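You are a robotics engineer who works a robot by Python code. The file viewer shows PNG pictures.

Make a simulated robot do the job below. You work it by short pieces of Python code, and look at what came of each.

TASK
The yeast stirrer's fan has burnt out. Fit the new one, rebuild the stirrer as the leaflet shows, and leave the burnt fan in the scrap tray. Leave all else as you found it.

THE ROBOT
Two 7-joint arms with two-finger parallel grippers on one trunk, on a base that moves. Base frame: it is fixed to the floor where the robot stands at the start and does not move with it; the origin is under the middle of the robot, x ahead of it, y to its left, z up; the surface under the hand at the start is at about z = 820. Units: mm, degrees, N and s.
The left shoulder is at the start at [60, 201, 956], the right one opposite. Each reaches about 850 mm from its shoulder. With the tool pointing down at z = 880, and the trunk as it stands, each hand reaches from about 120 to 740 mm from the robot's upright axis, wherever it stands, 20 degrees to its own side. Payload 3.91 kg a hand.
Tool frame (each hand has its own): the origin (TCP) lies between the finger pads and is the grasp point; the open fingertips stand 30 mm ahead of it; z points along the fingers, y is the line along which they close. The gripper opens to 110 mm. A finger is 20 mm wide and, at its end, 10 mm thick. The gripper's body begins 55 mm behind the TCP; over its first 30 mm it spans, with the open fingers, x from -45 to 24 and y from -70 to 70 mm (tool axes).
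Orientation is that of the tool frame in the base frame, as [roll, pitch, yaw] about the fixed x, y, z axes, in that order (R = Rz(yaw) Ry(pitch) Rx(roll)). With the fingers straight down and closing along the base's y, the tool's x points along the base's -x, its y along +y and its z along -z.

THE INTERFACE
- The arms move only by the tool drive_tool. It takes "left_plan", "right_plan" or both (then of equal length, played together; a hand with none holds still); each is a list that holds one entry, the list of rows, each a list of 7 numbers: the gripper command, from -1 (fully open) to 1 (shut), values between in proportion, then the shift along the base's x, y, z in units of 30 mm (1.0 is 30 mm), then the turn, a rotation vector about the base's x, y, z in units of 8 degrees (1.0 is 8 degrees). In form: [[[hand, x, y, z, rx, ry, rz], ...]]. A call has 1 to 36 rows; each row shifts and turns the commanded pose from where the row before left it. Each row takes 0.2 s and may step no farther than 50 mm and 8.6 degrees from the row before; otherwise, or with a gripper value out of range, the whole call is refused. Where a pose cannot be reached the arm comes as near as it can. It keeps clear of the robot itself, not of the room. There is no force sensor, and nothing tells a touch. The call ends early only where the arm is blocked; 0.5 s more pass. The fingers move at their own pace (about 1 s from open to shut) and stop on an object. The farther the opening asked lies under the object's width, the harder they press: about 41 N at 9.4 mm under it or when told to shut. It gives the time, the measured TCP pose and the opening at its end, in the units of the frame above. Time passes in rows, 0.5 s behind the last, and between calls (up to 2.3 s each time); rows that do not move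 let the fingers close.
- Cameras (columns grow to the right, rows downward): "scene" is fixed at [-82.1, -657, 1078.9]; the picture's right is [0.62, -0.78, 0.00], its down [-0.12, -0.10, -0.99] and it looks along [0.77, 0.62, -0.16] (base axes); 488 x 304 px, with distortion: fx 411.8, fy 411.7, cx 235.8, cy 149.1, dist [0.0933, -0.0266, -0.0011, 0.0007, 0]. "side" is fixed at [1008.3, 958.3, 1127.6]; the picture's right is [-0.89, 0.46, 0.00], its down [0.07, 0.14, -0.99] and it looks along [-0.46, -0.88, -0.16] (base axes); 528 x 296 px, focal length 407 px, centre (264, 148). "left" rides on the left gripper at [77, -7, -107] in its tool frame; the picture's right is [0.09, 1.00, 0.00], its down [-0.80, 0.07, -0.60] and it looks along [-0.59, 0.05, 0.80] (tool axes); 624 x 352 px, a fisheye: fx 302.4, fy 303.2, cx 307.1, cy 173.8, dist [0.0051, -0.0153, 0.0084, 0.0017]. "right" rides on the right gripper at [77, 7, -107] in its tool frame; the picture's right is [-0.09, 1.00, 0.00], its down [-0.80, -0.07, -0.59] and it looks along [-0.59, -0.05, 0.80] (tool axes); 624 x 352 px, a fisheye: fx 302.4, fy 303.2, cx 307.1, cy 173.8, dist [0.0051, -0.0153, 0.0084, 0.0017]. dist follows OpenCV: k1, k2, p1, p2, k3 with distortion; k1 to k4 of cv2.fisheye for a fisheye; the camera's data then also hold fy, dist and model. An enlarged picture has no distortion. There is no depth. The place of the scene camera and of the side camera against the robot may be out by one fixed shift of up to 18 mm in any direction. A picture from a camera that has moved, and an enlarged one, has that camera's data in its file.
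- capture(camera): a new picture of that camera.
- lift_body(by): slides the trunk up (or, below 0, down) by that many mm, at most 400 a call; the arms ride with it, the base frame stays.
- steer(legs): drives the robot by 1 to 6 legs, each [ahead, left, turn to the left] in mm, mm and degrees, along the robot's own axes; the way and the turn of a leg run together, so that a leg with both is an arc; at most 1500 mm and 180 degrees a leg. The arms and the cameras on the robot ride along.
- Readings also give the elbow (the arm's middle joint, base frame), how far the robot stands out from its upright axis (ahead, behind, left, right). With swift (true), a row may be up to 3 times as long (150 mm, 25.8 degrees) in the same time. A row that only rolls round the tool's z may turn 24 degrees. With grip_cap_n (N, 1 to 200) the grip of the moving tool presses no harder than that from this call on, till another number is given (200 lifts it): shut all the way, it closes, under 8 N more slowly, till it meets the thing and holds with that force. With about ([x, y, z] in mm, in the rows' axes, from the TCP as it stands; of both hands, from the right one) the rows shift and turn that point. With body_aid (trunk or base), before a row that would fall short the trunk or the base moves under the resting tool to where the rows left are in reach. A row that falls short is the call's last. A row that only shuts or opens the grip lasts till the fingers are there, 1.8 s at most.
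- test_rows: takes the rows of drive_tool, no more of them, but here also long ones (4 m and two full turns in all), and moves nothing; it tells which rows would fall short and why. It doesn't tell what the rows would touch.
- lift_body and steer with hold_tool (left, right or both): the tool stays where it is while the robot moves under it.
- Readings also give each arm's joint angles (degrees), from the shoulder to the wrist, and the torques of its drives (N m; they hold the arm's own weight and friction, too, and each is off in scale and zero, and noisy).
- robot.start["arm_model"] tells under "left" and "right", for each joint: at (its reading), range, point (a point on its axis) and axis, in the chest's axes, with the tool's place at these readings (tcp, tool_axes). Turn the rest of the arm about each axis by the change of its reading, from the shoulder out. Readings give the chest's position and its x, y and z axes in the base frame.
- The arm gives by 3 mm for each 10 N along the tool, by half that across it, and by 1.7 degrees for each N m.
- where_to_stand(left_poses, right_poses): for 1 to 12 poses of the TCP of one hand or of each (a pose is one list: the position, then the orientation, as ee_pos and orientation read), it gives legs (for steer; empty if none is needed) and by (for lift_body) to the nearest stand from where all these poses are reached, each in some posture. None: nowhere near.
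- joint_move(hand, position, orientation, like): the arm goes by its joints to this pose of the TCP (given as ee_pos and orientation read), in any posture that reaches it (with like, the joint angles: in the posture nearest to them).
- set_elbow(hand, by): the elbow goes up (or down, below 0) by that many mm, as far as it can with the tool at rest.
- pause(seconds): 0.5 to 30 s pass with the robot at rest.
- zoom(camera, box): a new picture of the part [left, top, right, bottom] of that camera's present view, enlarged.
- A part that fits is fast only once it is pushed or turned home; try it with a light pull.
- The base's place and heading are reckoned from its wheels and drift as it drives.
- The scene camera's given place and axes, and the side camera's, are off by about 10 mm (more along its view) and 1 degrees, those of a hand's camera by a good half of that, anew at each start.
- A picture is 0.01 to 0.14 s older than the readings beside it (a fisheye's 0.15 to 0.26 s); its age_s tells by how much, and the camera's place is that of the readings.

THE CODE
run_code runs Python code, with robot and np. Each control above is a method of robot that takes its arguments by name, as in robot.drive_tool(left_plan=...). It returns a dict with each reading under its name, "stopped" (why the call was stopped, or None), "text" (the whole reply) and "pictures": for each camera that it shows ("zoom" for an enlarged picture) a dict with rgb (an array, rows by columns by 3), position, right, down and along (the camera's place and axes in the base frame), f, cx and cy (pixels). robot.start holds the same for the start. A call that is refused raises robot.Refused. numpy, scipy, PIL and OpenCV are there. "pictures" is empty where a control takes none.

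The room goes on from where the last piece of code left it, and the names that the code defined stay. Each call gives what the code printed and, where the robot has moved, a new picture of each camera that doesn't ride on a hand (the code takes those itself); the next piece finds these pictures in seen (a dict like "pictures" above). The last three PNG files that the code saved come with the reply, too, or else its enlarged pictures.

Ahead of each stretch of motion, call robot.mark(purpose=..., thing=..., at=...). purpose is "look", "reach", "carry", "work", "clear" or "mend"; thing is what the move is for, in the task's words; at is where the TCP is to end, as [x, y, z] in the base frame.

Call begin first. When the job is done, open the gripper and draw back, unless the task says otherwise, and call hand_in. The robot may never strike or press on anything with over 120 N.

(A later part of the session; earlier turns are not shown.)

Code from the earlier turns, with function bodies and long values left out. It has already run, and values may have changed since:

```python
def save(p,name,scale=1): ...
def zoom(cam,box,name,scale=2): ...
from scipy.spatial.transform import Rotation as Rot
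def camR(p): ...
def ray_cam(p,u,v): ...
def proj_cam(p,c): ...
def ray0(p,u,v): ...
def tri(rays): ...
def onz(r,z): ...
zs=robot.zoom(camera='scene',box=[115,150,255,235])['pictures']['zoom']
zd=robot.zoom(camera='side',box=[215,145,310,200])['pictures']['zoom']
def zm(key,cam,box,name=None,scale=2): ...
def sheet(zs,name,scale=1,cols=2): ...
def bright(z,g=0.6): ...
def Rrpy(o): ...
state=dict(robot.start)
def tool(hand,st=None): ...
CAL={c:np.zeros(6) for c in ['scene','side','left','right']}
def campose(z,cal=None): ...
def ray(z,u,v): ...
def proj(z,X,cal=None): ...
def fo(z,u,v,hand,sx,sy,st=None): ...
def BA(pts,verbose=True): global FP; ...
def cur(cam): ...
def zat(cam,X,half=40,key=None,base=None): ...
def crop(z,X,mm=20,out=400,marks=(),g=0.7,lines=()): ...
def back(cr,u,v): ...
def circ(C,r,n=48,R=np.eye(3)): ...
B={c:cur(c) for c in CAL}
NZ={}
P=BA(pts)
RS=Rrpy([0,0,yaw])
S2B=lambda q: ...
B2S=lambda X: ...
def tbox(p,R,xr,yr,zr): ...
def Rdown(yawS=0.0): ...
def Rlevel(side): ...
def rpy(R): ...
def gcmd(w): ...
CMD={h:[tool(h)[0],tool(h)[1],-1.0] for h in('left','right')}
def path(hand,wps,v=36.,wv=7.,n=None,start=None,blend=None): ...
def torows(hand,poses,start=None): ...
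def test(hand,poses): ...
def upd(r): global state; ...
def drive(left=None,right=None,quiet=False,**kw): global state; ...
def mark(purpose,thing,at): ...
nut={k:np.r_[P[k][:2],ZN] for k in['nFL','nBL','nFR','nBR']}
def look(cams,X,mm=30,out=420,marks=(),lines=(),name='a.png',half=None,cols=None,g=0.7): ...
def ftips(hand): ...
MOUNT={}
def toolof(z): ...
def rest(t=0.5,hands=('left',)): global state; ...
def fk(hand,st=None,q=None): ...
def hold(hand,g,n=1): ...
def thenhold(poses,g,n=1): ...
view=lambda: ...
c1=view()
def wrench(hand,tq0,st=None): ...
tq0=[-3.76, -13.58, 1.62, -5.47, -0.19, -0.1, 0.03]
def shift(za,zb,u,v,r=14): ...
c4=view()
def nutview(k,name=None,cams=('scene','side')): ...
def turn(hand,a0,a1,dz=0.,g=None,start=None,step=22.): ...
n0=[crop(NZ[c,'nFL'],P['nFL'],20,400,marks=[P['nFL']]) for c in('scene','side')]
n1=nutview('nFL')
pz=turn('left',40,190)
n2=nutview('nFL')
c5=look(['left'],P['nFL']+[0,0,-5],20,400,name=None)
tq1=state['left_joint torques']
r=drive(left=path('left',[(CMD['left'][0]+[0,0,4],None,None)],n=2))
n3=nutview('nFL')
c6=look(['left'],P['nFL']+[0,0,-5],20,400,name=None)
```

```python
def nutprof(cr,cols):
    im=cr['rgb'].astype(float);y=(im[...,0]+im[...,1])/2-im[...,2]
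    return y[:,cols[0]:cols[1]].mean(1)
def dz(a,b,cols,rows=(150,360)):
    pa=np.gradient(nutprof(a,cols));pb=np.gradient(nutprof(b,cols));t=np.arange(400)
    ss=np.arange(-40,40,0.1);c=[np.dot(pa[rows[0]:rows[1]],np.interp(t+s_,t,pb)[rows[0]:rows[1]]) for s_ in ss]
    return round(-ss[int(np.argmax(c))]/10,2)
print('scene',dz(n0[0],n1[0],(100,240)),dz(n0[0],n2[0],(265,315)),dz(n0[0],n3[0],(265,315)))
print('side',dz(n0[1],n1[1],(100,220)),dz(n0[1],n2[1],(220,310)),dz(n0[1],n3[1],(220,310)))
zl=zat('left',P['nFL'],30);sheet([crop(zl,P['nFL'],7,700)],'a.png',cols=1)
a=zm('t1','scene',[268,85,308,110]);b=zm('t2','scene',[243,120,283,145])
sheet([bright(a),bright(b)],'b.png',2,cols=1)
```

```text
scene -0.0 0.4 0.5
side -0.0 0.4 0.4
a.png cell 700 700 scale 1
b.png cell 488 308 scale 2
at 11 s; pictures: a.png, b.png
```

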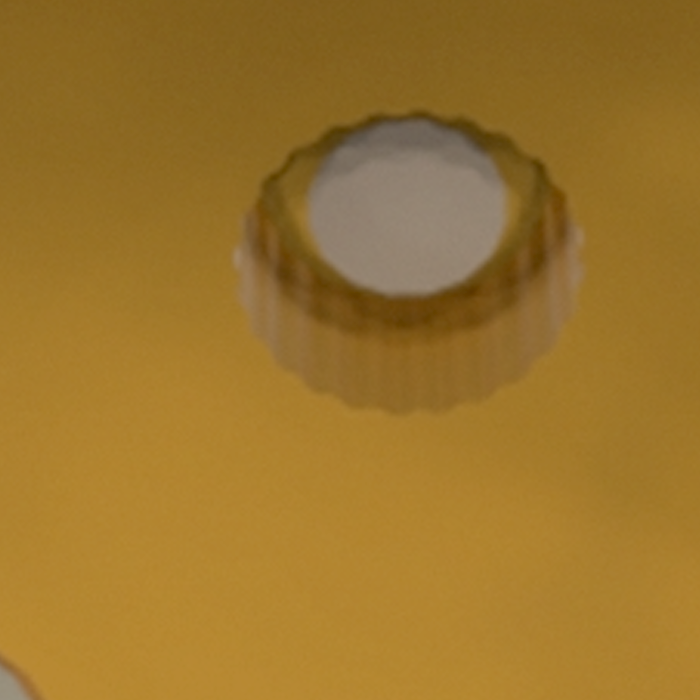

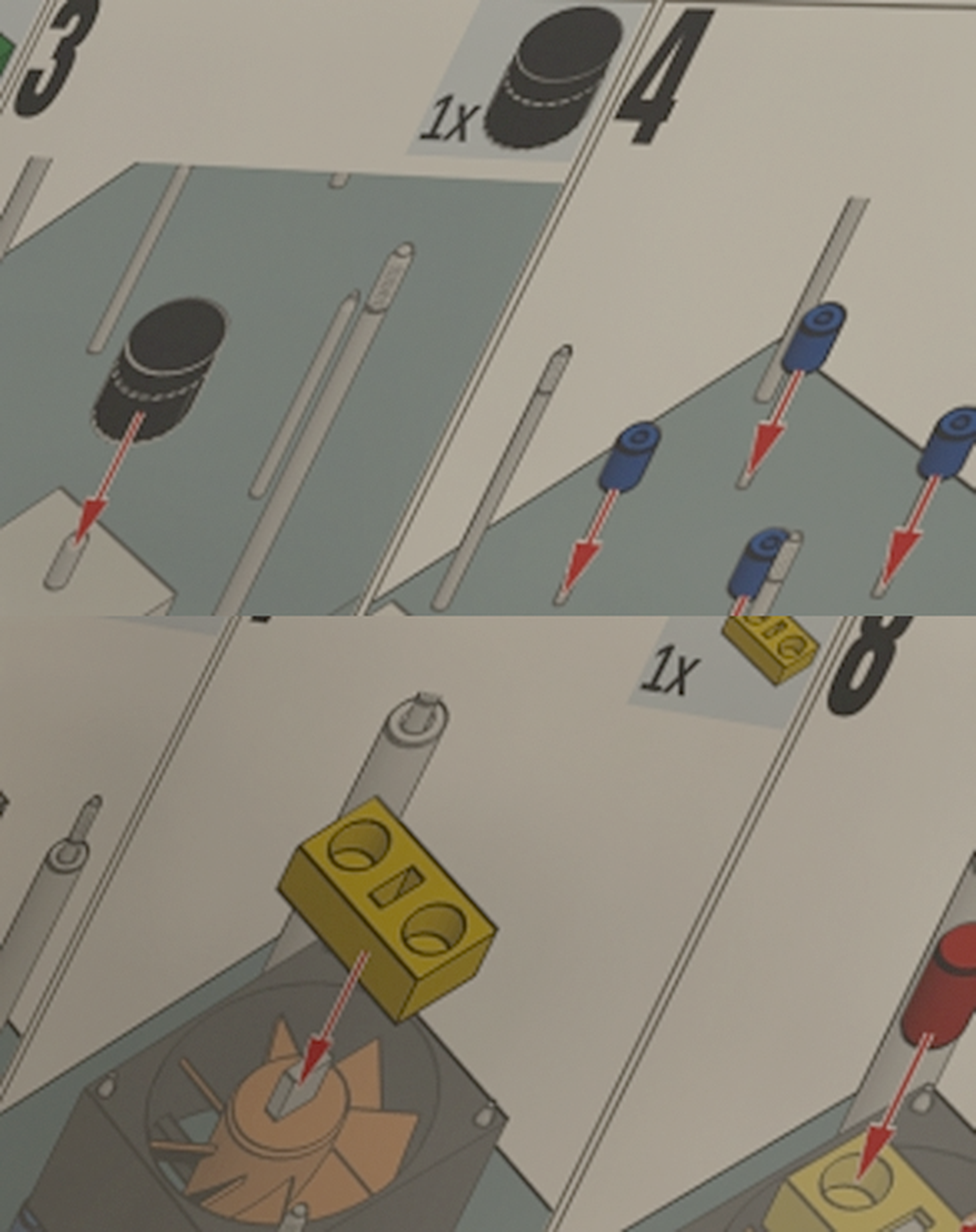

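```python
GO=gcmd(38);GC=gcmd(12)
pz=[(CMD['left'][0]+[0,0,-3.6],CMD['left'][1],GC)]
pz=thenhold(pz,GO)
pz+=turn('left',140,-160,start=pz[-1],step=23)
pz=thenhold(pz,GO);pz=thenhold(pz,GC)
pz+=[(pz[-1][0]+[0,0,2.0],pz[-1][1],GC)]
pz+=turn('left',-160,-60,start=pz[-1],step=20)
print(len(pz));test('left',pz)
r=drive(left=pz);print([l for l in r['text'].split('\n') if 'allow' in l])
n4=nutview('nFL');sheet([n0[0],n4[0],n0[1],n4[1]],'a.png',cols=2)
print(dz(n0[0],n4[0],(150,250)),dz(n0[1],n4[1],(150,250)))
```

```text
24
every row is in reach
left t 16.9 S [-63.14  64.09 927.3 ] errS [ 0.46 -0.43  0.9 ] rotS [-0.4  -0.11  0.02] w 22.8 
  q [-22.0, 42.4, 18.8, 81.0, -29.4, 73.3, -31.9] tq [-4.47, -16.4, 2.35, -5.36, 0.06, 1.11, 0.03]
["left joints allow a turn about the tool's z of: [160.0, -260.0]"]
a.png cell 400 400 scale 1
0.8 -0.0
at 17 s; pictures: scene, side, a.png
```

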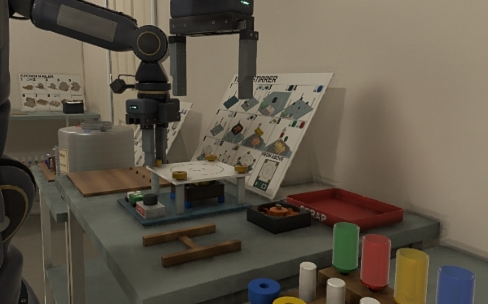

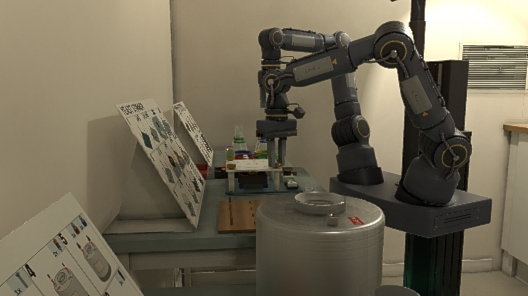

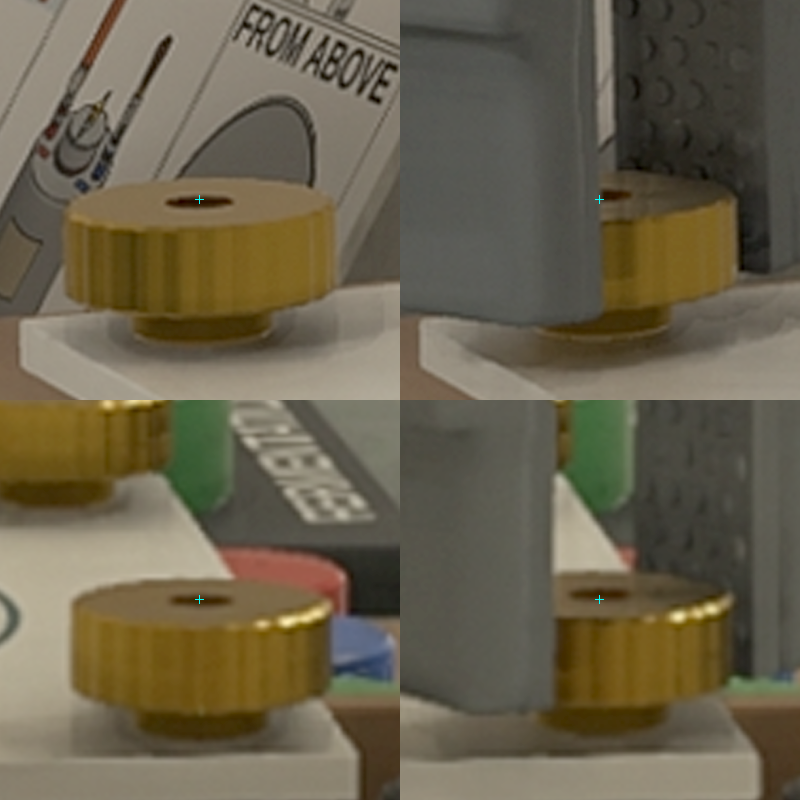

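```python
pz=[(CMD['left'][0]+[0,0,1.0],CMD['left'][1],GC)]
pz+=turn('left',-60,50,start=pz[-1],step=22)
r=drive(left=pz)
n5=nutview('nFL');sheet([n0[0],n5[0],n0[1],n5[1]],'a.png',cols=2)
print(dz(n0[0],n5[0],(120,240)),dz(n0[1],n5[1],(120,220)),wrench('left',tq0))
```

```text
left t 18.4 S [-61.84  65.68 926.3 ] errS [ 1.76  1.17 -1.1 ] rotS [ 0.11 -0.49 -0.18] w 22.8 
  q [-36.5, 41.0, -4.1, 81.2, -15.2, 69.3, 68.1] tq [-5.73, -16.14, 2.4, -5.7, 0.67, 1.26, 0.08]
a.png cell 400 400 scale 1
0.8 1.2 [-5.63 -1.31  7.69 -0.1   0.39  0.08]
at 18 s; pictures: scene, side, a.png
```

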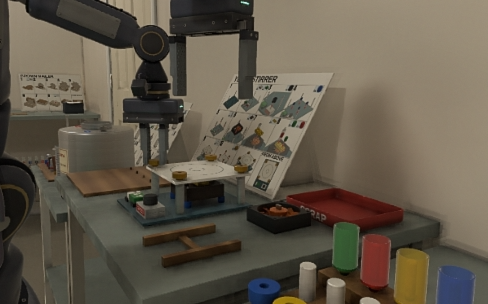

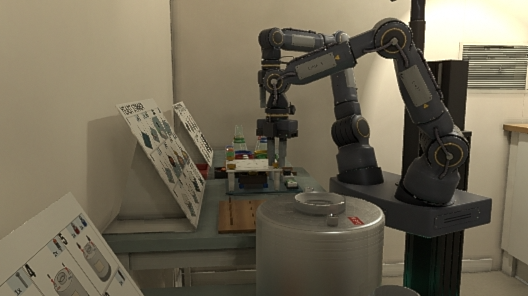

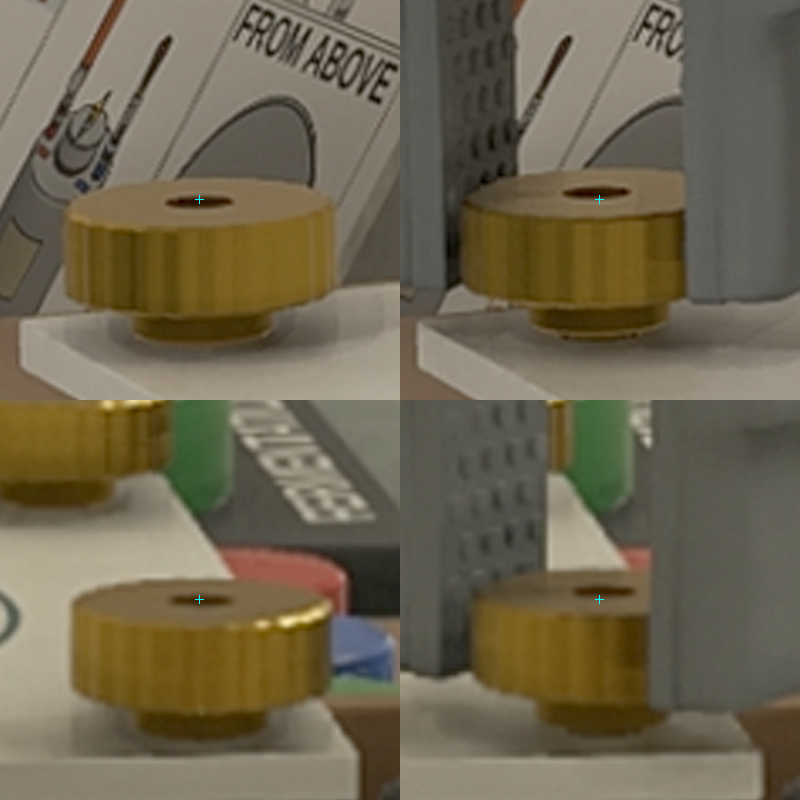

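```python
r=drive(left=turn('left',50,160,step=22))
n6=nutview('nFL');sheet([n0[0],n6[0],n0[1],n6[1]],'a.png',cols=2)
print(wrench('left',tq0));print([l for l in r['text'].split('\n') if 'allow' in l])
def basecheck():
    a=zm('tmp3','scene',[115,150,255,235]);b=zm('tmp2','side',[215,145,310,200])
    for n,X in [('bFL',P['bFL']),('bFR',P['bFR']),('knob',S2B([-110,-45,858])),('bBL',S2B([81,81,827]))]:
        print(n,'scene',shift(zs,a,*proj(zs,X)[0]),'side',shift(zd,b,*proj(zd,X)[0]))
basecheck()
```

```text
left t 19.9 S [-64.27  65.04 928.  ] errS [-0.67  0.52  0.6 ] rotS [ 0.2   0.25 -0.08] w 22.8 
  q [-52.5, 44.7, -30.4, 80.9, 3.3, 68.7, 165.0] tq [-4.87, -15.07, -0.92, -7.86, 0.09, -0.4, 0.04]
a.png cell 400 400 scale 1
[ 3.66  0.55  5.15 -0.19  0.42  0.14]
["left joints allow a turn about the tool's z of: [360.0, -40.0]"]
bFL scene (array([-0.56, -0.01], dtype=float32), 0.994) side (array([-0.2 , -0.37], dtype=float32), 0.988)
bFR scene (array([-0.47, -0.06], dtype=float32), 0.994) side (array([ 0.28, -0.05], dtype=float32), 0.995)
knob scene (array([-0.36, -0.02], dtype=float32), 0.995) side (array([ 0. , -0.1], dtype=float32), 0.998)
bBL scene (array([-0.58, -0.19], dtype=float32), 0.969) side (array([0.52, 0.39], dtype=float32), 0.996)
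at 20 s; pictures: scene, side, a.png
```

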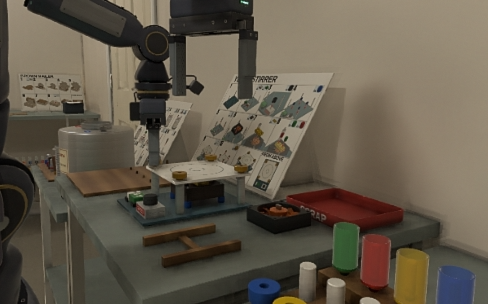

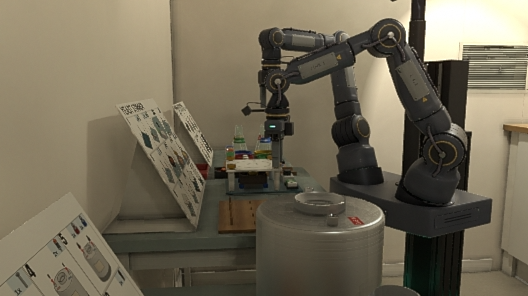

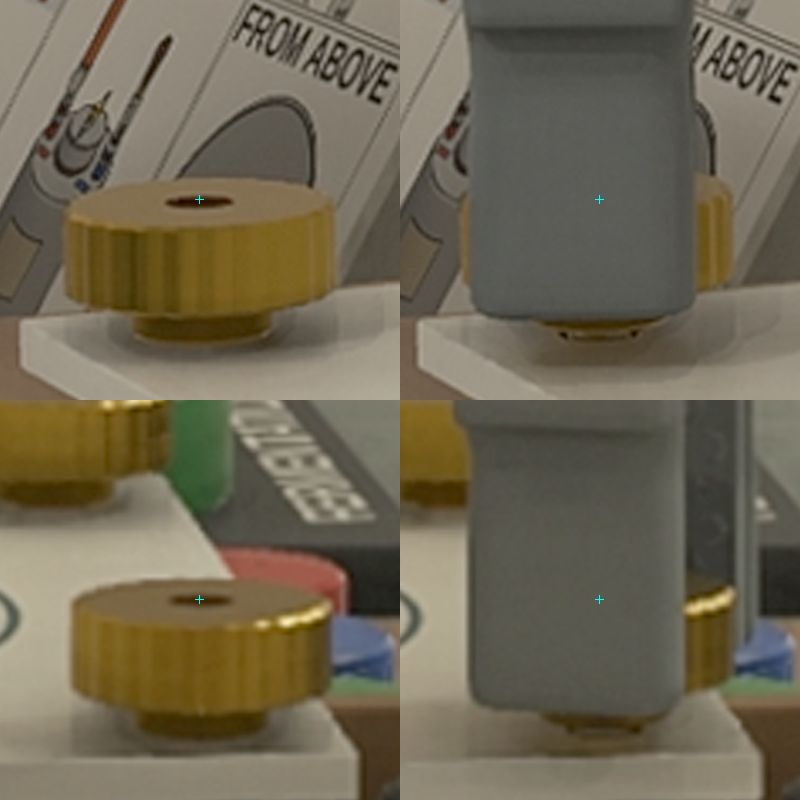

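```python
def regrip(hand,a0,a1,dzdown,dzup,start=None,go=GO,gc=GC):
    p,R,g=start or CMD[hand]
    pz=[(p+[0,0,-dzdown],R,g)] if dzdown else []
    st=pz[-1] if pz else (p,R,g)
    pz+=[(st[0],st[1],go)]
    pz+=turn(hand,a0,a1,start=pz[-1],step=23.5)
    pz=thenhold(pz,go);pz=thenhold(pz,gc)
    if dzup: pz+=[(pz[-1][0]+[0,0,dzup],pz[-1][1],gc)]
    return pz
pz=regrip('left',160,-165,2.0,2.5)
pz+=turn('left',-165,-65,start=pz[-1],step=20)
r=drive(left=pz)
n7=nutview('nFL');sheet([n0[0],n7[0],n0[1],n7[1]],'a.png',cols=2)
print(wrench('left',tq0))
```

```text
left t 26.1 S [-63.98  64.83 927.7 ] errS [-0.37  0.32 -0.2 ] rotS [-0.32 -0.26 -0.08] w 24.2 
  q [-21.1, 42.4, 20.2, 81.0, -30.2, 73.8, -36.4] tq [-3.22, -16.82, 2.26, -5.33, -0.17, 1.02, 0.06]
a.png cell 400 400 scale 1
[-6.68  3.36  6.17 -0.18 -0.34  0.01]
at 26 s; pictures: scene, side, a.png
```

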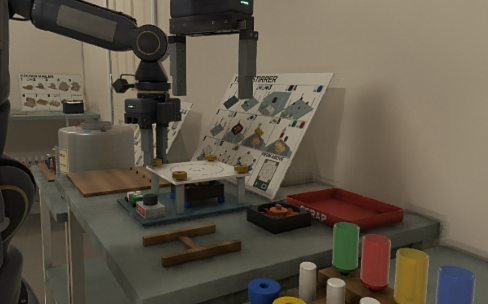

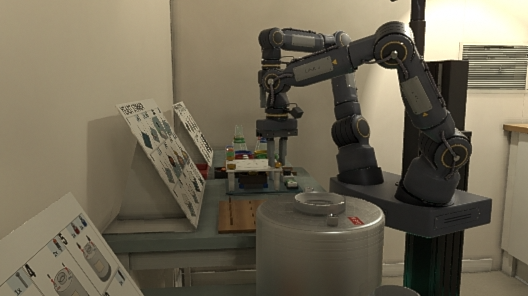

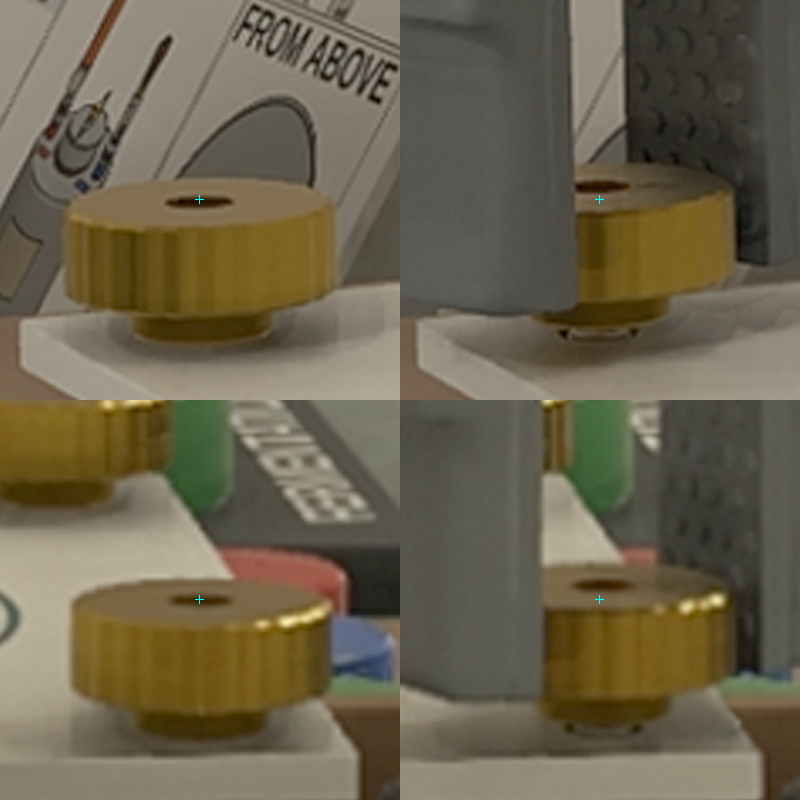

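```python
r=drive(left=turn('left',-65,45,step=22))
n8=nutview('nFL');print(wrench('left',tq0))
sheet([n7[0],n8[0],n7[1],n8[1]],'a.png',cols=2)
```

```text
left t 27.5 S [-64.55  64.93 928.1 ] errS [-0.95  0.41  0.2 ] rotS [-0.   -0.    0.22] w 22.9 
  q [-35.7, 41.1, -2.9, 80.8, -15.7, 70.2, 63.8] tq [-4.02, -14.9, 0.43, -5.91, -0.31, 0.28, 0.07]
[-1.15  1.45  2.9   0.03  0.06  0.08]
a.png cell 400 400 scale 1
at 28 s; pictures: scene, side, a.png
```

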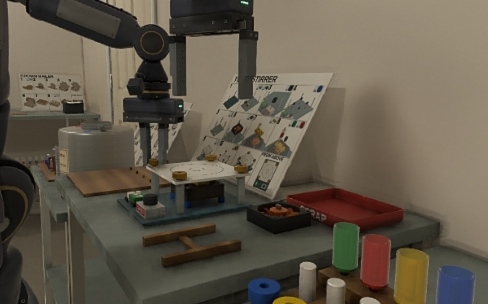

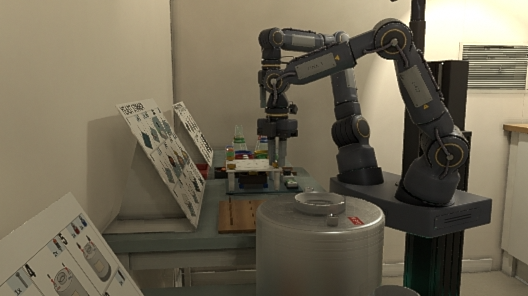

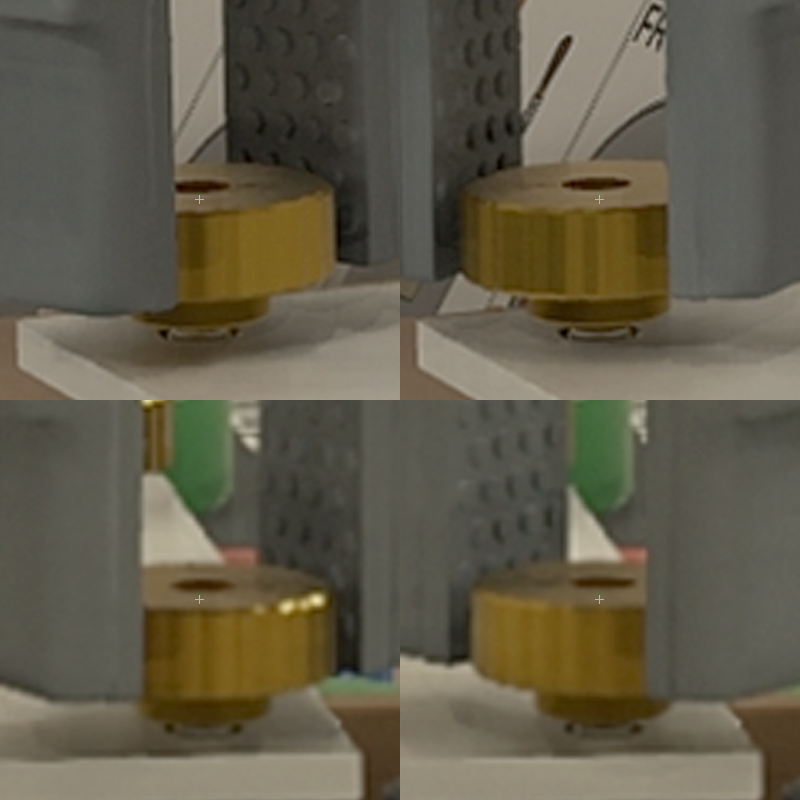

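```python
pz=[(CMD['left'][0]+[0,0,2.0],CMD['left'][1],GC)]
r=drive(left=pz+turn('left',45,145,start=pz[-1],step=22))
n9=nutview('nFL');print(wrench('left',tq0))
sheet([n8[0],n9[0],n8[1],n9[1]],'a.png',cols=2)
```

```text
left t 29.1 S [-63.52  63.94 928.6 ] errS [ 0.09 -0.57 -1.3 ] rotS [-0.11 -0.16  0.22] w 22.8 
  q [-50.3, 43.6, -26.6, 80.8, 0.7, 68.6, 152.0] tq [-4.44, -15.48, -1.26, -7.51, -0.2, 0.56, 0.1]
[ 1.61  1.88  7.21 -0.04  0.89  0.18]
a.png cell 400 400 scale 1
at 29 s; pictures: scene, side, a.png
```

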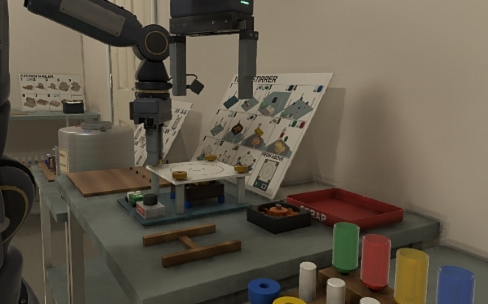

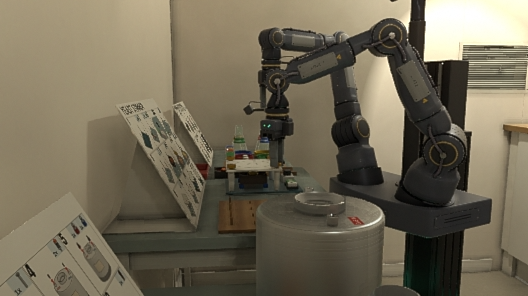

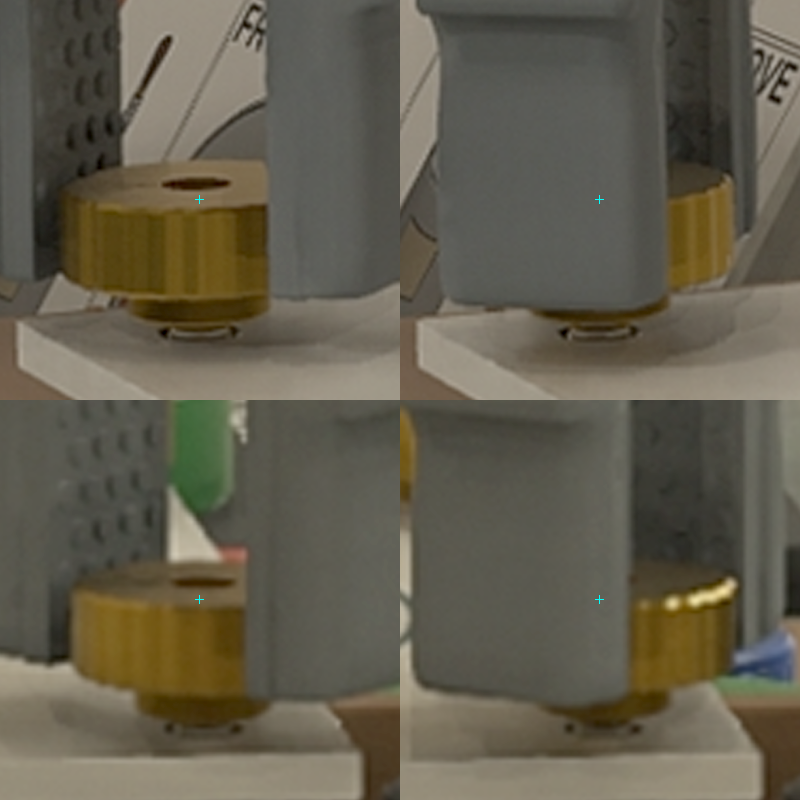

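```python
def stroke(hand,a0,a1,a2,dzdown,dzup,start=None):
    pz=regrip(hand,a0,a1,dzdown,0,start=start)
    n=len(pz);t=turn(hand,a1,a2,start=pz[-1],step=23.5)
    h=len(t)//2;lift=np.array([0,0,dzup])
    pz+=t[:h]+[(t[h-1][0]+lift*0.4,t[h-1][1],t[h-1][2])]+[(p+lift*0.4,R,g) for p,R,g in t[h:]]+[(t[-1][0]+lift,t[-1][1],t[-1][2])]
    return pz
pz=stroke('left',145,-165,150,3.0,4.0);print(len(pz))
r=drive(left=pz)
n10=nutview('nFL');print(wrench('left',tq0))
sheet([n9[0],n10[0],n9[1],n10[1]],'a.png',cols=2)
```

```text
34
left t 37.2 S [-64.94  65.09 929.8 ] errS [-1.34  0.58 -1.1 ] rotS [0.27 0.07 0.02] w 22.9 
  q [-51.3, 43.8, -28.0, 80.6, 1.3, 69.0, 156.5] tq [-5.29, -15.07, -0.31, -7.02, 0.25, 0.03, 0.04]
[ 0.75 -0.15  5.   -0.2   0.29  0.13]
a.png cell 400 400 scale 1
at 37 s; pictures: scene, side, a.png
```

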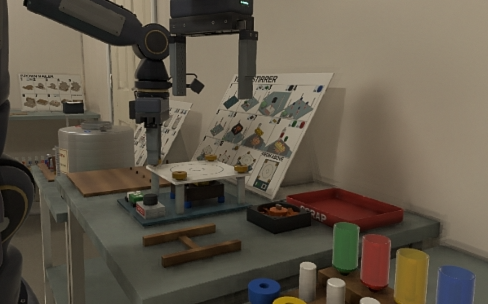

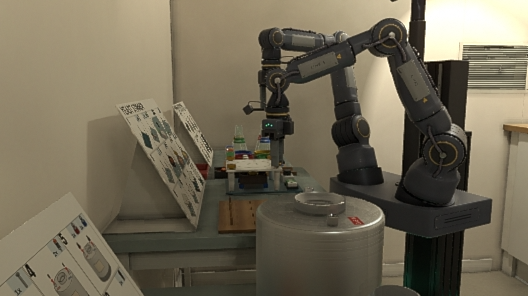

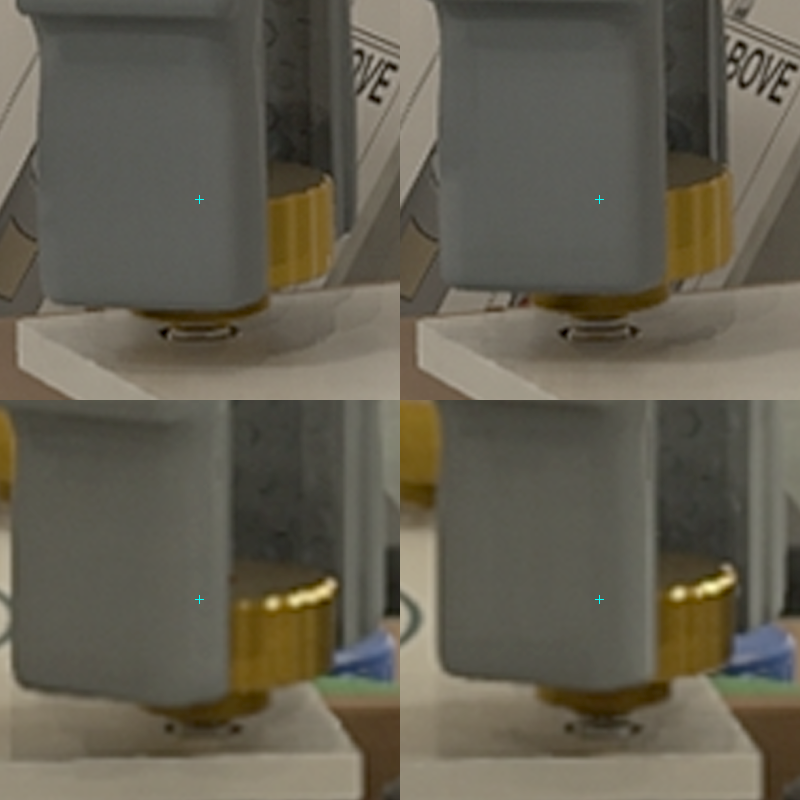

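```python
def nutbottom(cr):
    im=cr['rgb'].astype(float);y=(im[...,0]*.5+im[...,1]*.5-im[...,2])/(im.sum(2)/3+10)
    pr=y[:,165:235].mean(1);m=np.where(pr[:380]>0.55)[0]
    if len(m)==0: return np.nan
    i=m.max();return i+(pr[i]-0.55)/max(pr[i]-pr[i+1],1e-6)
print([np.round([(nutbottom(n0[j])-nutbottom(n[j]))/10 for j in(0,1)],2) for n in(n1,n2,n4,n5,n6,n7,n8,n9,n10)])
tot=1085
def rise(k,ref):
    v=nutview(k);return v,np.array([(nutbottom(ref[j])-nutbottom(v[j]))/10 for j in(0,1)])
for i in range(2):
    r=drive(left=stroke('left',150,-165,150,3.0,3.9));tot+=315
    v,h=rise('nFL',n0);print(tot,tot/360,h,wrench('left',tq0))
    if r['stopped'] or abs(h[0]-tot/360)>0.6: break
sheet([n10[0],v[0],n10[1],v[1]],'a.png',cols=2)
```

```text
[array([0.05, 0.03]), array([-0.23,  0.25]), array([-0.03,  0.45]), array([0.25, 0.46]), array([0.35, 1.02]), array([1.49, 1.26]), array([1.23, 1.35]), array([1.33, 1.51]), array([2.46, 2.45])]
left t 45.4 S [-63.96  63.98 930.6 ] errS [-0.36 -0.53 -1.2 ] rotS [0.1  0.17 0.42] w 22.9 
  q [-50.4, 43.4, -26.4, 80.5, 0.2, 69.2, 157.7] tq [-4.81, -15.7, -1.07, -6.52, -0.13, 0.68, 0.07]
1400 3.888888888888889 [3.42 3.56] [-1.89  1.82  6.51 -0.11  0.34  0.16]
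left t 53.5 S [-64.27  65.04 935.1 ] errS [-0.67  0.52  2.4 ] rotS [-0.02  0.36 -0.08] w 22.9 
  q [-49.9, 43.2, -25.8, 79.9, -0.1, 70.1, 157.4] tq [-3.89, -12.68, 0.04, -5.75, -0.06, -0.07, -0.04]
1715 4.763888888888889 [8.39 8.51] [ 2.41  0.44 -0.64 -0.1   0.49  0.02]
a.png cell 400 400 scale 1
at 54 s; pictures: scene, side, a.png
```

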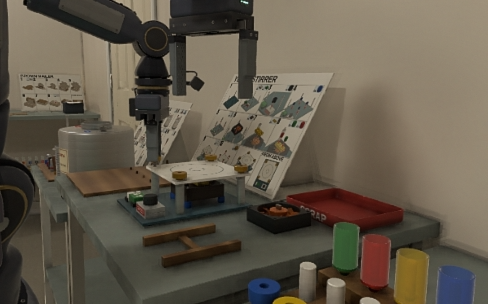

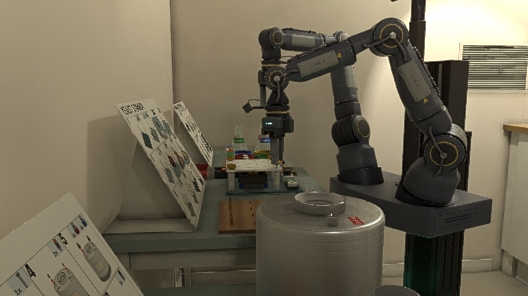

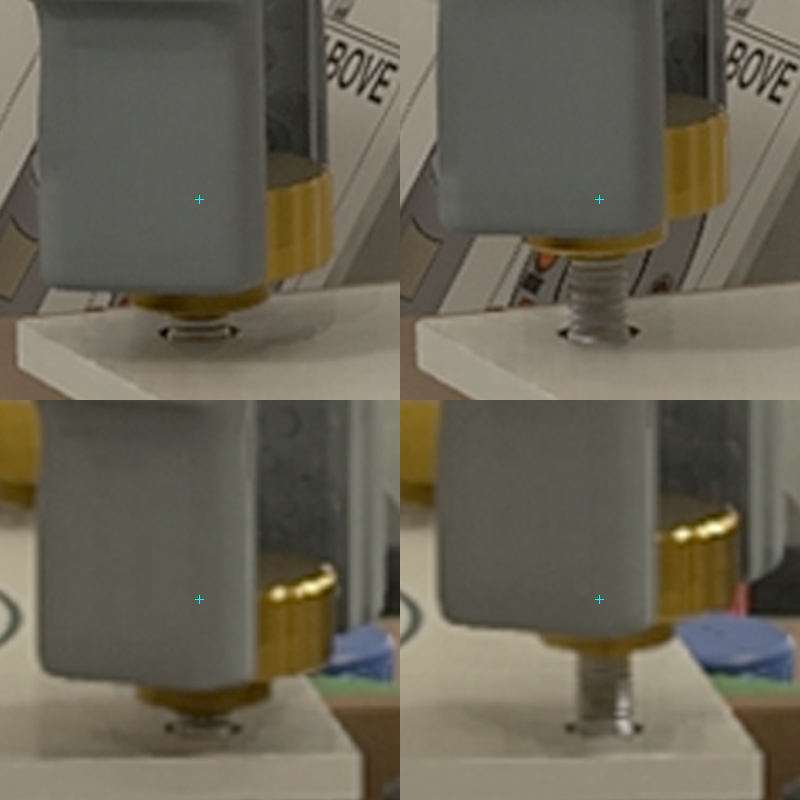

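```python
CMD['left'][0]=CMD['left'][0]+np.array([-0.3,0.3,2.3])@RS.T   # measured offset of my book-keeping from the true pose
print(B2S(CMD['left'][0]))
def ypath(hand,wps,a0,a1,g=None,v=30.,start=None,nmin=0,head=2,tail=3):
    """fingers-down path through wps while the yaw goes from a0 to a1 (not in the first/last rows)"""
    p0,R0,g0=start or CMD[hand];g=g0 if g is None else g
    pts_=np.array([p0]+[np.array(w,float) for w in wps])
    # round the corners
    Q=[pts_[0]]
    for i in range(1,len(pts_)-1):
        a,b,c=pts_[i-1],pts_[i],pts_[i+1];rr=min(18,np.linalg.norm(a-b)*.4,np.linalg.norm(c-b)*.4)
        A=b+(a-b)/np.linalg.norm(a-b)*rr;C=b+(c-b)/np.linalg.norm(c-b)*rr
        Q+=[(1-t)**2*A+2*t*(1-t)*b+t*t*C for t in np.linspace(0,1,7)]
    Q=np.array(Q+[pts_[-1]]);s_=np.r_[0,np.cumsum(np.linalg.norm(np.diff(Q,axis=0),axis=1))]
    n=max(int(np.ceil(s_[-1]/v*1.5)),int(np.ceil(abs(a1-a0)/8.4))+(head+tail if a1!=a0 else 0),nmin,2)
    t=np.arange(1,n+1)/n;e=(t*t*(3-2*t)*0.85+0.15*t)*s_[-1]
    f=np.clip((np.arange(1,n+1)-head)/max(n-head-tail,1),0,1)
    return [(np.array([np.interp(x,s_,Q[:,j]) for j in range(3)]),Rrpy([0,0,(a1-a0)*ff])@R0,g) for x,ff in zip(e,f)]
spot={'nFL':S2B([-65,192,0]),'nBL':S2B([-100,192,0]),'nBR':S2B([-135,192,0]),'nFR':S2B([-168,192,0])}
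up=lambda X,z:np.r_[X[0],X[1],z]
mark('carry','front left nut',up(spot['nFL'],862))
pz=ypath('left',[up(CMD['left'][0],965),up(S2B([-65,135,0]),960),up(spot['nFL'],905),up(spot['nFL'],866)],150,0,head=1,tail=1)
print(len(pz));r=drive(left=pz)
cs=look(['left','scene','side'],up(spot['nFL'],834),25,420,marks=[up(spot['nFL'],826.3),up(spot['nFL'],866-35.8)])
```

```text
[-63.9   64.81 935.  ]
20
left t 57.8 S [-66.27 192.47 865.5 ] errS [-1.27  0.47 -0.5 ] rotS [-0.3  -0.    0.02] w 22.9 
  q [-15.0, 40.3, 3.2, 85.9, -23.7, 62.1, 8.6] tq [-4.69, -13.99, 1.95, -5.0, -0.01, -0.17, 0.06]
a.png cell 420 420 scale 1
at 58 s; pictures: scene, side, a.png
```

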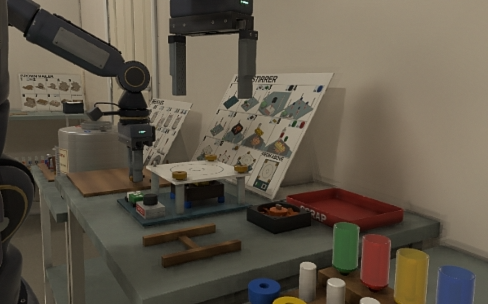

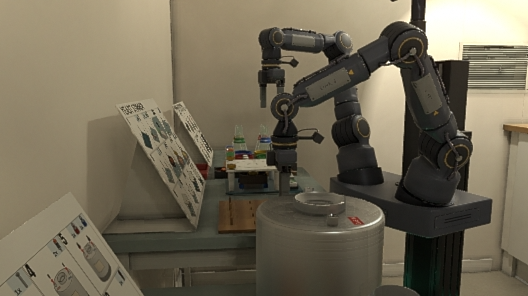

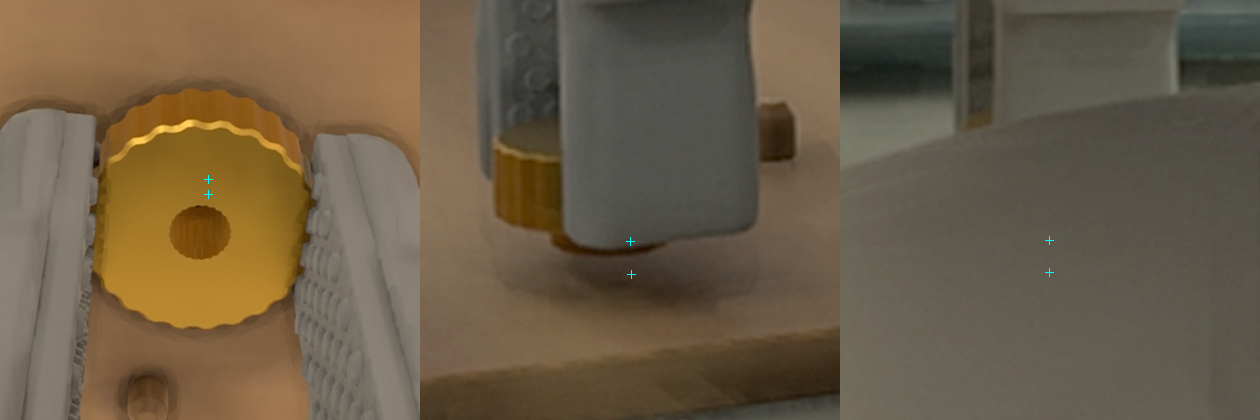

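```python
pz=path('left',[(up(spot['nFL'],861.6),None,None)],n=2);pz=thenhold(pz,GC);pz=thenhold(pz,GO)
r=drive(left=pz)
cs1=look(['left','scene'],up(spot['nFL'],834),25,420,marks=[up(spot['nFL'],826.3),up(spot['nFL'],840)],name=None)
ZG=925.5
stud={k:np.r_[P[k][:2],ZG]+np.array([0.1,0.7,0])@RS.T for k in nut}
mark('reach','back left nut',stud['nBL'])
pz=ypath('left',[up(spot['nFL'],900),up(S2B([-10,135,0]),955),up(stud['nBL'],962),stud['nBL']],0,-165,head=1,tail=1)
r=drive(left=pz)
cs2=look(['left','scene','side'],P['nBL'],25,420,marks=[P['nBL'],ftips('left')],name=None)
cs3=look(['scene'],up(spot['nFL'],834),25,420,marks=[up(spot['nFL'],826.3),up(spot['nFL'],840)],name=None)
sheet(cs1+cs3+cs2,'a.png',cols=3)
```

```text
left t 59.1 S [-65.15 192.37 861.6 ] errS [-0.15  0.37  0.  ] rotS [-0.1  -0.    0.22] w 38.1 
  q [-15.0, 40.6, 2.9, 86.3, -24.0, 61.3, 9.0] tq [-4.6, -13.56, 1.97, -4.97, 0.02, -0.1, 0.03]
left t 64.2 S [ 64.07  63.63 925.6 ] errS [ 0.12 -0.82  0.1 ] rotS [-0.2   0.36  0.12] w 38.1 
  q [-21.4, 68.0, 32.5, 37.5, -45.3, 93.2, -144.7] tq [-6.1, -18.26, 1.94, -4.17, 0.11, -0.08, 0.03]
a.png cell 420 420 scale 1
at 64 s; pictures: scene, side, a.png
```

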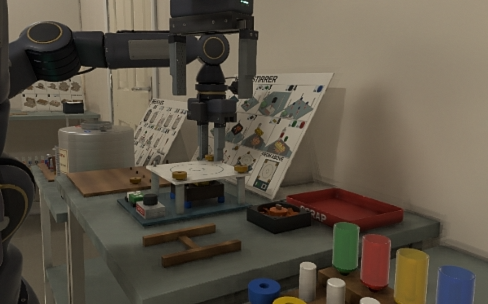

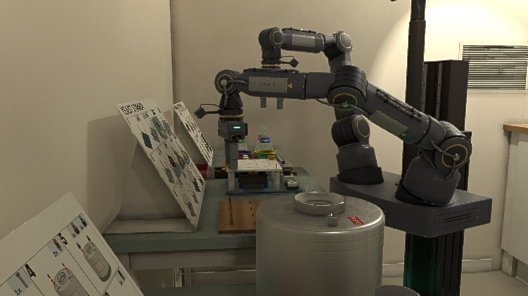

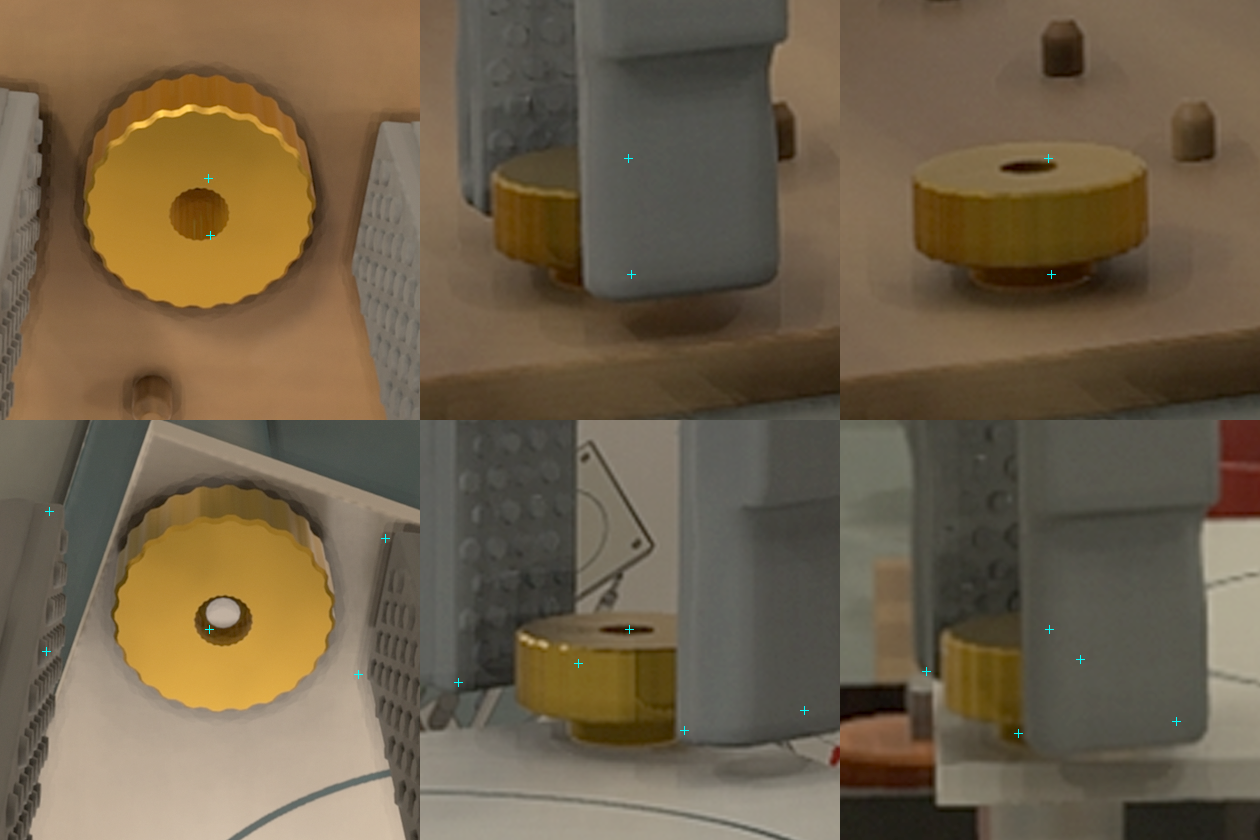

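```python
def camtool(hand):
    t,M=MOUNT[hand];c=CAL[hand];return t+M@c[3:],M@Rot.from_rotvec(np.radians(c[:3])).as_matrix()
def ray_tool(z,u,v):
    t,M=camtool(z['cam']);return t,M@ray_cam(z,u,v)
def proj_tool(z,X):
    t,M=camtool(z['cam']);return proj_cam(z,(np.atleast_2d(X)-t)@M)
for nm,cr,u,v,zt in[('BL',cs2[0],223,201,925.5-903.8),('onboard',cs1[0],199,214,861.6-839.3),('held',cs[0],200,232,35.8-13.6),('FL0',c1[2],207,234,926-903.9),('FL40',c4[2],206,220,925.5-903.9)]:
    print(nm,onz(ray_tool(*back(cr,u,v)),zt))
# finger check in tool frame
print(onz(ray_tool(*back(cs2[0],63,85)),30),onz(ray_tool(*back(cs2[0],391,103)),30),onz(ray_tool(*back(cs2[0],367,240)),30))
```

```text
BL [ 0.29 -0.07 21.7 ]
onboard [-0.06 -0.51 22.3 ]
held [ 0.38  0.13 22.2 ]
FL0 [-1.01  0.17 22.1 ]
FL40 [-0.8   0.05 21.6 ]
[  9.56 -19.89  30.  ] [10.67 19.21 30.  ] [-8.46 19.64 30.  ]
at 64 s; pictures: none, as the robot has not moved
```

```python
def sweep(hand,a0,a1,g,dz=0.,start=None):
    """roll about the tool axis; a first slow row carries the small rise or sink"""
    p,R,_=start or CMD[hand];sg=np.sign(a1-a0);pz=[]
    if dz: pz=[(p+[0,0,dz],Rrpy([0,0,8*sg])@R,g)];a0+=8*sg
    return pz+turn(hand,a0,a1,g=g,start=pz[-1] if pz else (p,R,g),step=23.8)
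def unscrew(k,a_start,lo=-172,hi=166,n=5):
    mark('work',NAMES[k],CMD['left'][0]+[0,0,4.5])
    tq=state['left_joint torques'];tot=0
    for i in range(n):
        if i==0: pz=hold('left',GC);a=a_start
        else:
            pz=hold('left',GO);pz+=sweep('left',hi,lo,GO,0.95,start=pz[-1]);pz=thenhold(pz,GC);a=lo
        pz+=sweep('left',a,hi,GC,0.6 if i==n-1 else 0,start=pz[-1]);tot+=hi-a
        if i==n-1: pz+=[(pz[-1][0]+[0,0,3.5],pz[-1][1],GC)]
        r=drive(left=pz,quiet=True)
        v,h=rise(k,REF[k]);print(tot,round(tot/360,2),'rise',h,'errS',(tool('left')[0]-CMD['left'][0])@RS,'yaw err',round(float(np.degrees(Rot.from_matrix(tool('left')[1]@CMD['left'][1].T).as_rotvec())[2]),1),'w',state['left_grip_width'],state['left_joint angles'],wrench('left',tq)[:3])
        if r['stopped']: break
    return v
NAMES={'nFL':'front left nut','nBL':'back left nut','nBR':'back right nut','nFR':'front right nut'}
REF={k:[crop(NZ[c,k],P[k],20,400,marks=[P[k]]) for c in('scene','side')] for k in NAMES}
pz=sweep('left',-165,166,GO);pz+=sweep('left',166,-172,GO,start=pz[-1]);test('left',pz)
```

```text
every row is in reach
at 64 s; pictures: scene, side
```

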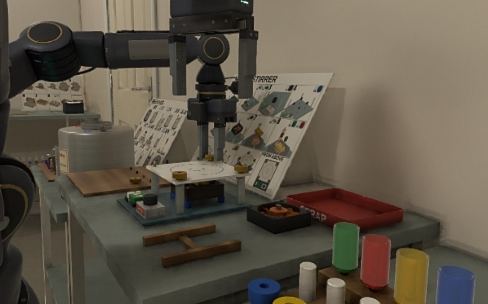

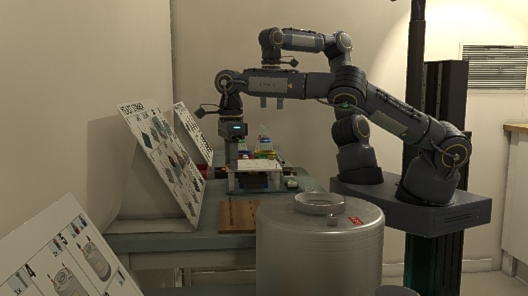

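```python
v=unscrew('nBL',-165)
sheet(v+look(['left'],P['nBL']+[0,0,8],20,400,name=None),'a.png',cols=3);basecheck()
```

```text
331 0.92 rise [0.25 0.39] errS [-0.01  0.31  0.5 ] yaw err 0.2 w 23.0 [-35.9, 66.0, -15.9, 37.1, -3.2, 87.6, 173.1] [ 6.87 -1.99 -0.13]
669 1.86 rise [nan nan] errS [-0.2   0.24 -0.45] yaw err 0.1 w 24.7 [-36.7, 66.0, -18.2, 37.7, -1.2, 87.1, 172.3] [ 8.05 -2.38  3.21]
1007 2.8 rise [nan nan] errS [-0.1   0.82 -0.5 ] yaw err 0.1 w 23.1 [-36.7, 66.1, -18.2, 37.4, -1.3, 87.4, 172.3] [ 8.17 -1.86  2.93]
1345 3.74 rise [nan nan] errS [0.71 0.39 1.55] yaw err 0.1 w 24.8 [-36.5, 65.9, -17.5, 37.2, -1.9, 87.6, 172.5] [ 2.79 -0.86  0.92]
1683 4.67 rise [6.25 7.09] errS [ 1.1  -0.86  0.1 ] yaw err 0.0 w 23.4 [-37.0, 66.4, -19.5, 35.6, -0.1, 89.1, 171.9] [9.84 0.71 2.45]
a.png cell 400 400 scale 1
bFL scene (array([-0.61,  0.24], dtype=float32), 0.991) side (array([ 0.19, -0.43], dtype=float32), 0.991)
bFR scene (array([-0.44, -0.07], dtype=float32), 0.995) side (array([ 0.31, -0.05], dtype=float32), 0.993)
knob scene (array([-0.25, -0.06], dtype=float32), 0.997) side (array([-0.3 , -0.08], dtype=float32), 0.997)
bBL scene (array([-0.67, -0.08], dtype=float32), 0.968) side (array([0.62, 0.39], dtype=float32), 0.995)
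at 100 s; pictures: scene, side, a.png
```

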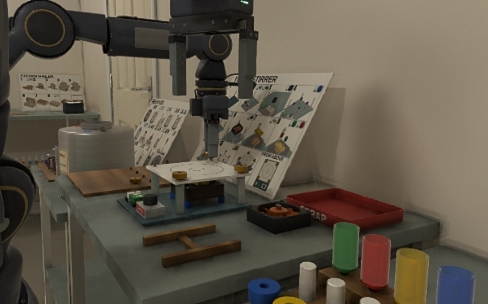

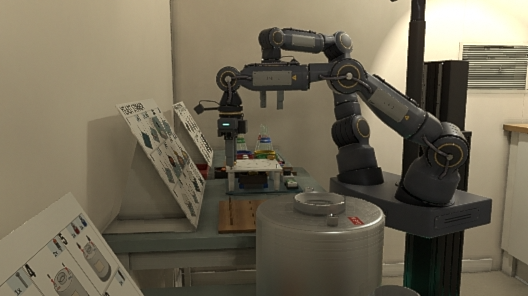

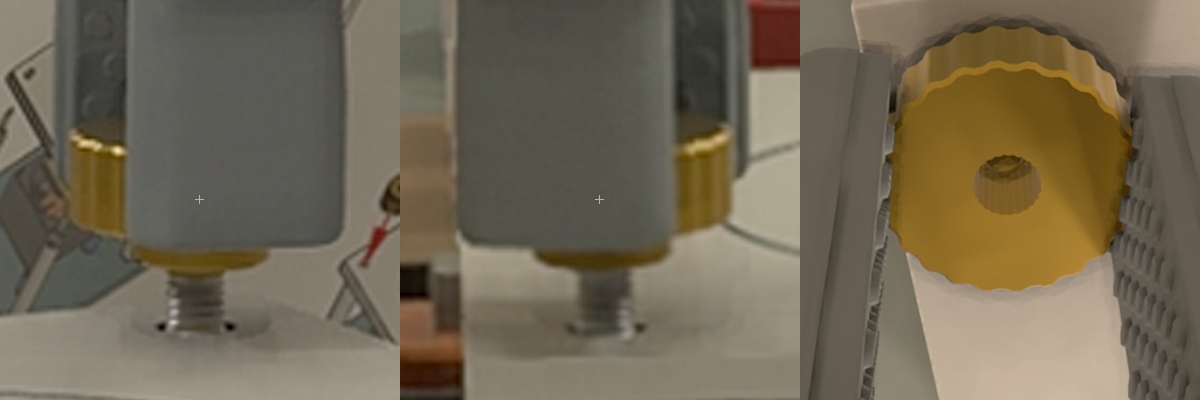

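```python
def park(k,a0,zdown):
    mark('carry',NAMES[k],up(spot[k],zdown))
    p=CMD['left'][0];mid=(B2S(p)+B2S(spot[k]))/2
    pz=ypath('left',[up(p,968),up(S2B([B2S(spot[k])[0]*0.8+B2S(p)[0]*0.2,135,0]),960),up(spot[k],905),up(spot[k],zdown+3)],a0,0,head=1,tail=1)
    pz+=path('left',[(up(spot[k],zdown),None,None)],n=2,start=pz[-1]);pz=thenhold(pz,GC);pz=thenhold(pz,GO)
    r=drive(left=pz)
    return look(['left','scene'],up(spot[k],834),25,420,marks=[up(spot[k],825.7),up(spot[k],839.3)],name=None)
def tonut(k,frm,right=None):
    mark('reach',NAMES[k],stud[k])
    pz=ypath('left',[up(spot[frm],900),up(S2B([B2S(spot[frm])[0]*0.7+B2S(stud[k])[0]*0.3,135,0]),958),up(stud[k],965),stud[k]],0,-172,head=1,tail=1)
    r=drive(left=pz,right=right)
    return look(['left','scene','side'],P[k],25,420,marks=[P[k],ftips('left')],name=None)
PK={}
PK['nBL']=park('nBL',166,861.5)
cs2=tonut('nBR','nBL',right=path('right',[(S2B([10,-290,1050]),Rdown(),None)],v=14,wv=3))
sheet(PK['nBL']+look(['scene'],up(spot['nBL'],834),45,420,name=None)+cs2,'a.png',cols=3)
```

```text
left t 106.1 S [-100.12  192.39  861.5 ] errS [-0.12  0.39  0.  ] rotS [-0.3   0.1   0.22] w 37.8 
  q [-10.9, 35.9, 8.1, 94.4, -27.7, 59.5, 12.5] tq [-4.13, -12.11, 2.33, -5.02, 0.05, -0.04, 0.0]
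left t 111.8 S [ 64.44 -62.94 924.  ] errS [ 0.27  0.25 -1.5 ] rotS [-0.11  0.08  0.12] w 37.8 
  q [-36.5, 78.9, 32.7, 20.6, -45.8, 98.4, -146.3] tq [-5.33, -19.46, 1.37, -4.43, -0.01, -0.1, 0.06]
right t 111.8 S [   9.01 -290.58 1052.3 ] errS [-0.99 -0.58  2.3 ] rotS [0.4  0.2  0.22] w 109.9 
  q [-2.3, 6.2, -14.6, 82.3, -17.8, 87.4, 9.5] tq [-3.66, -6.73, 2.15, -8.77, -0.03, 0.06, 0.0]
a.png cell 420 420 scale 1
at 112 s; pictures: scene, side, a.png
```

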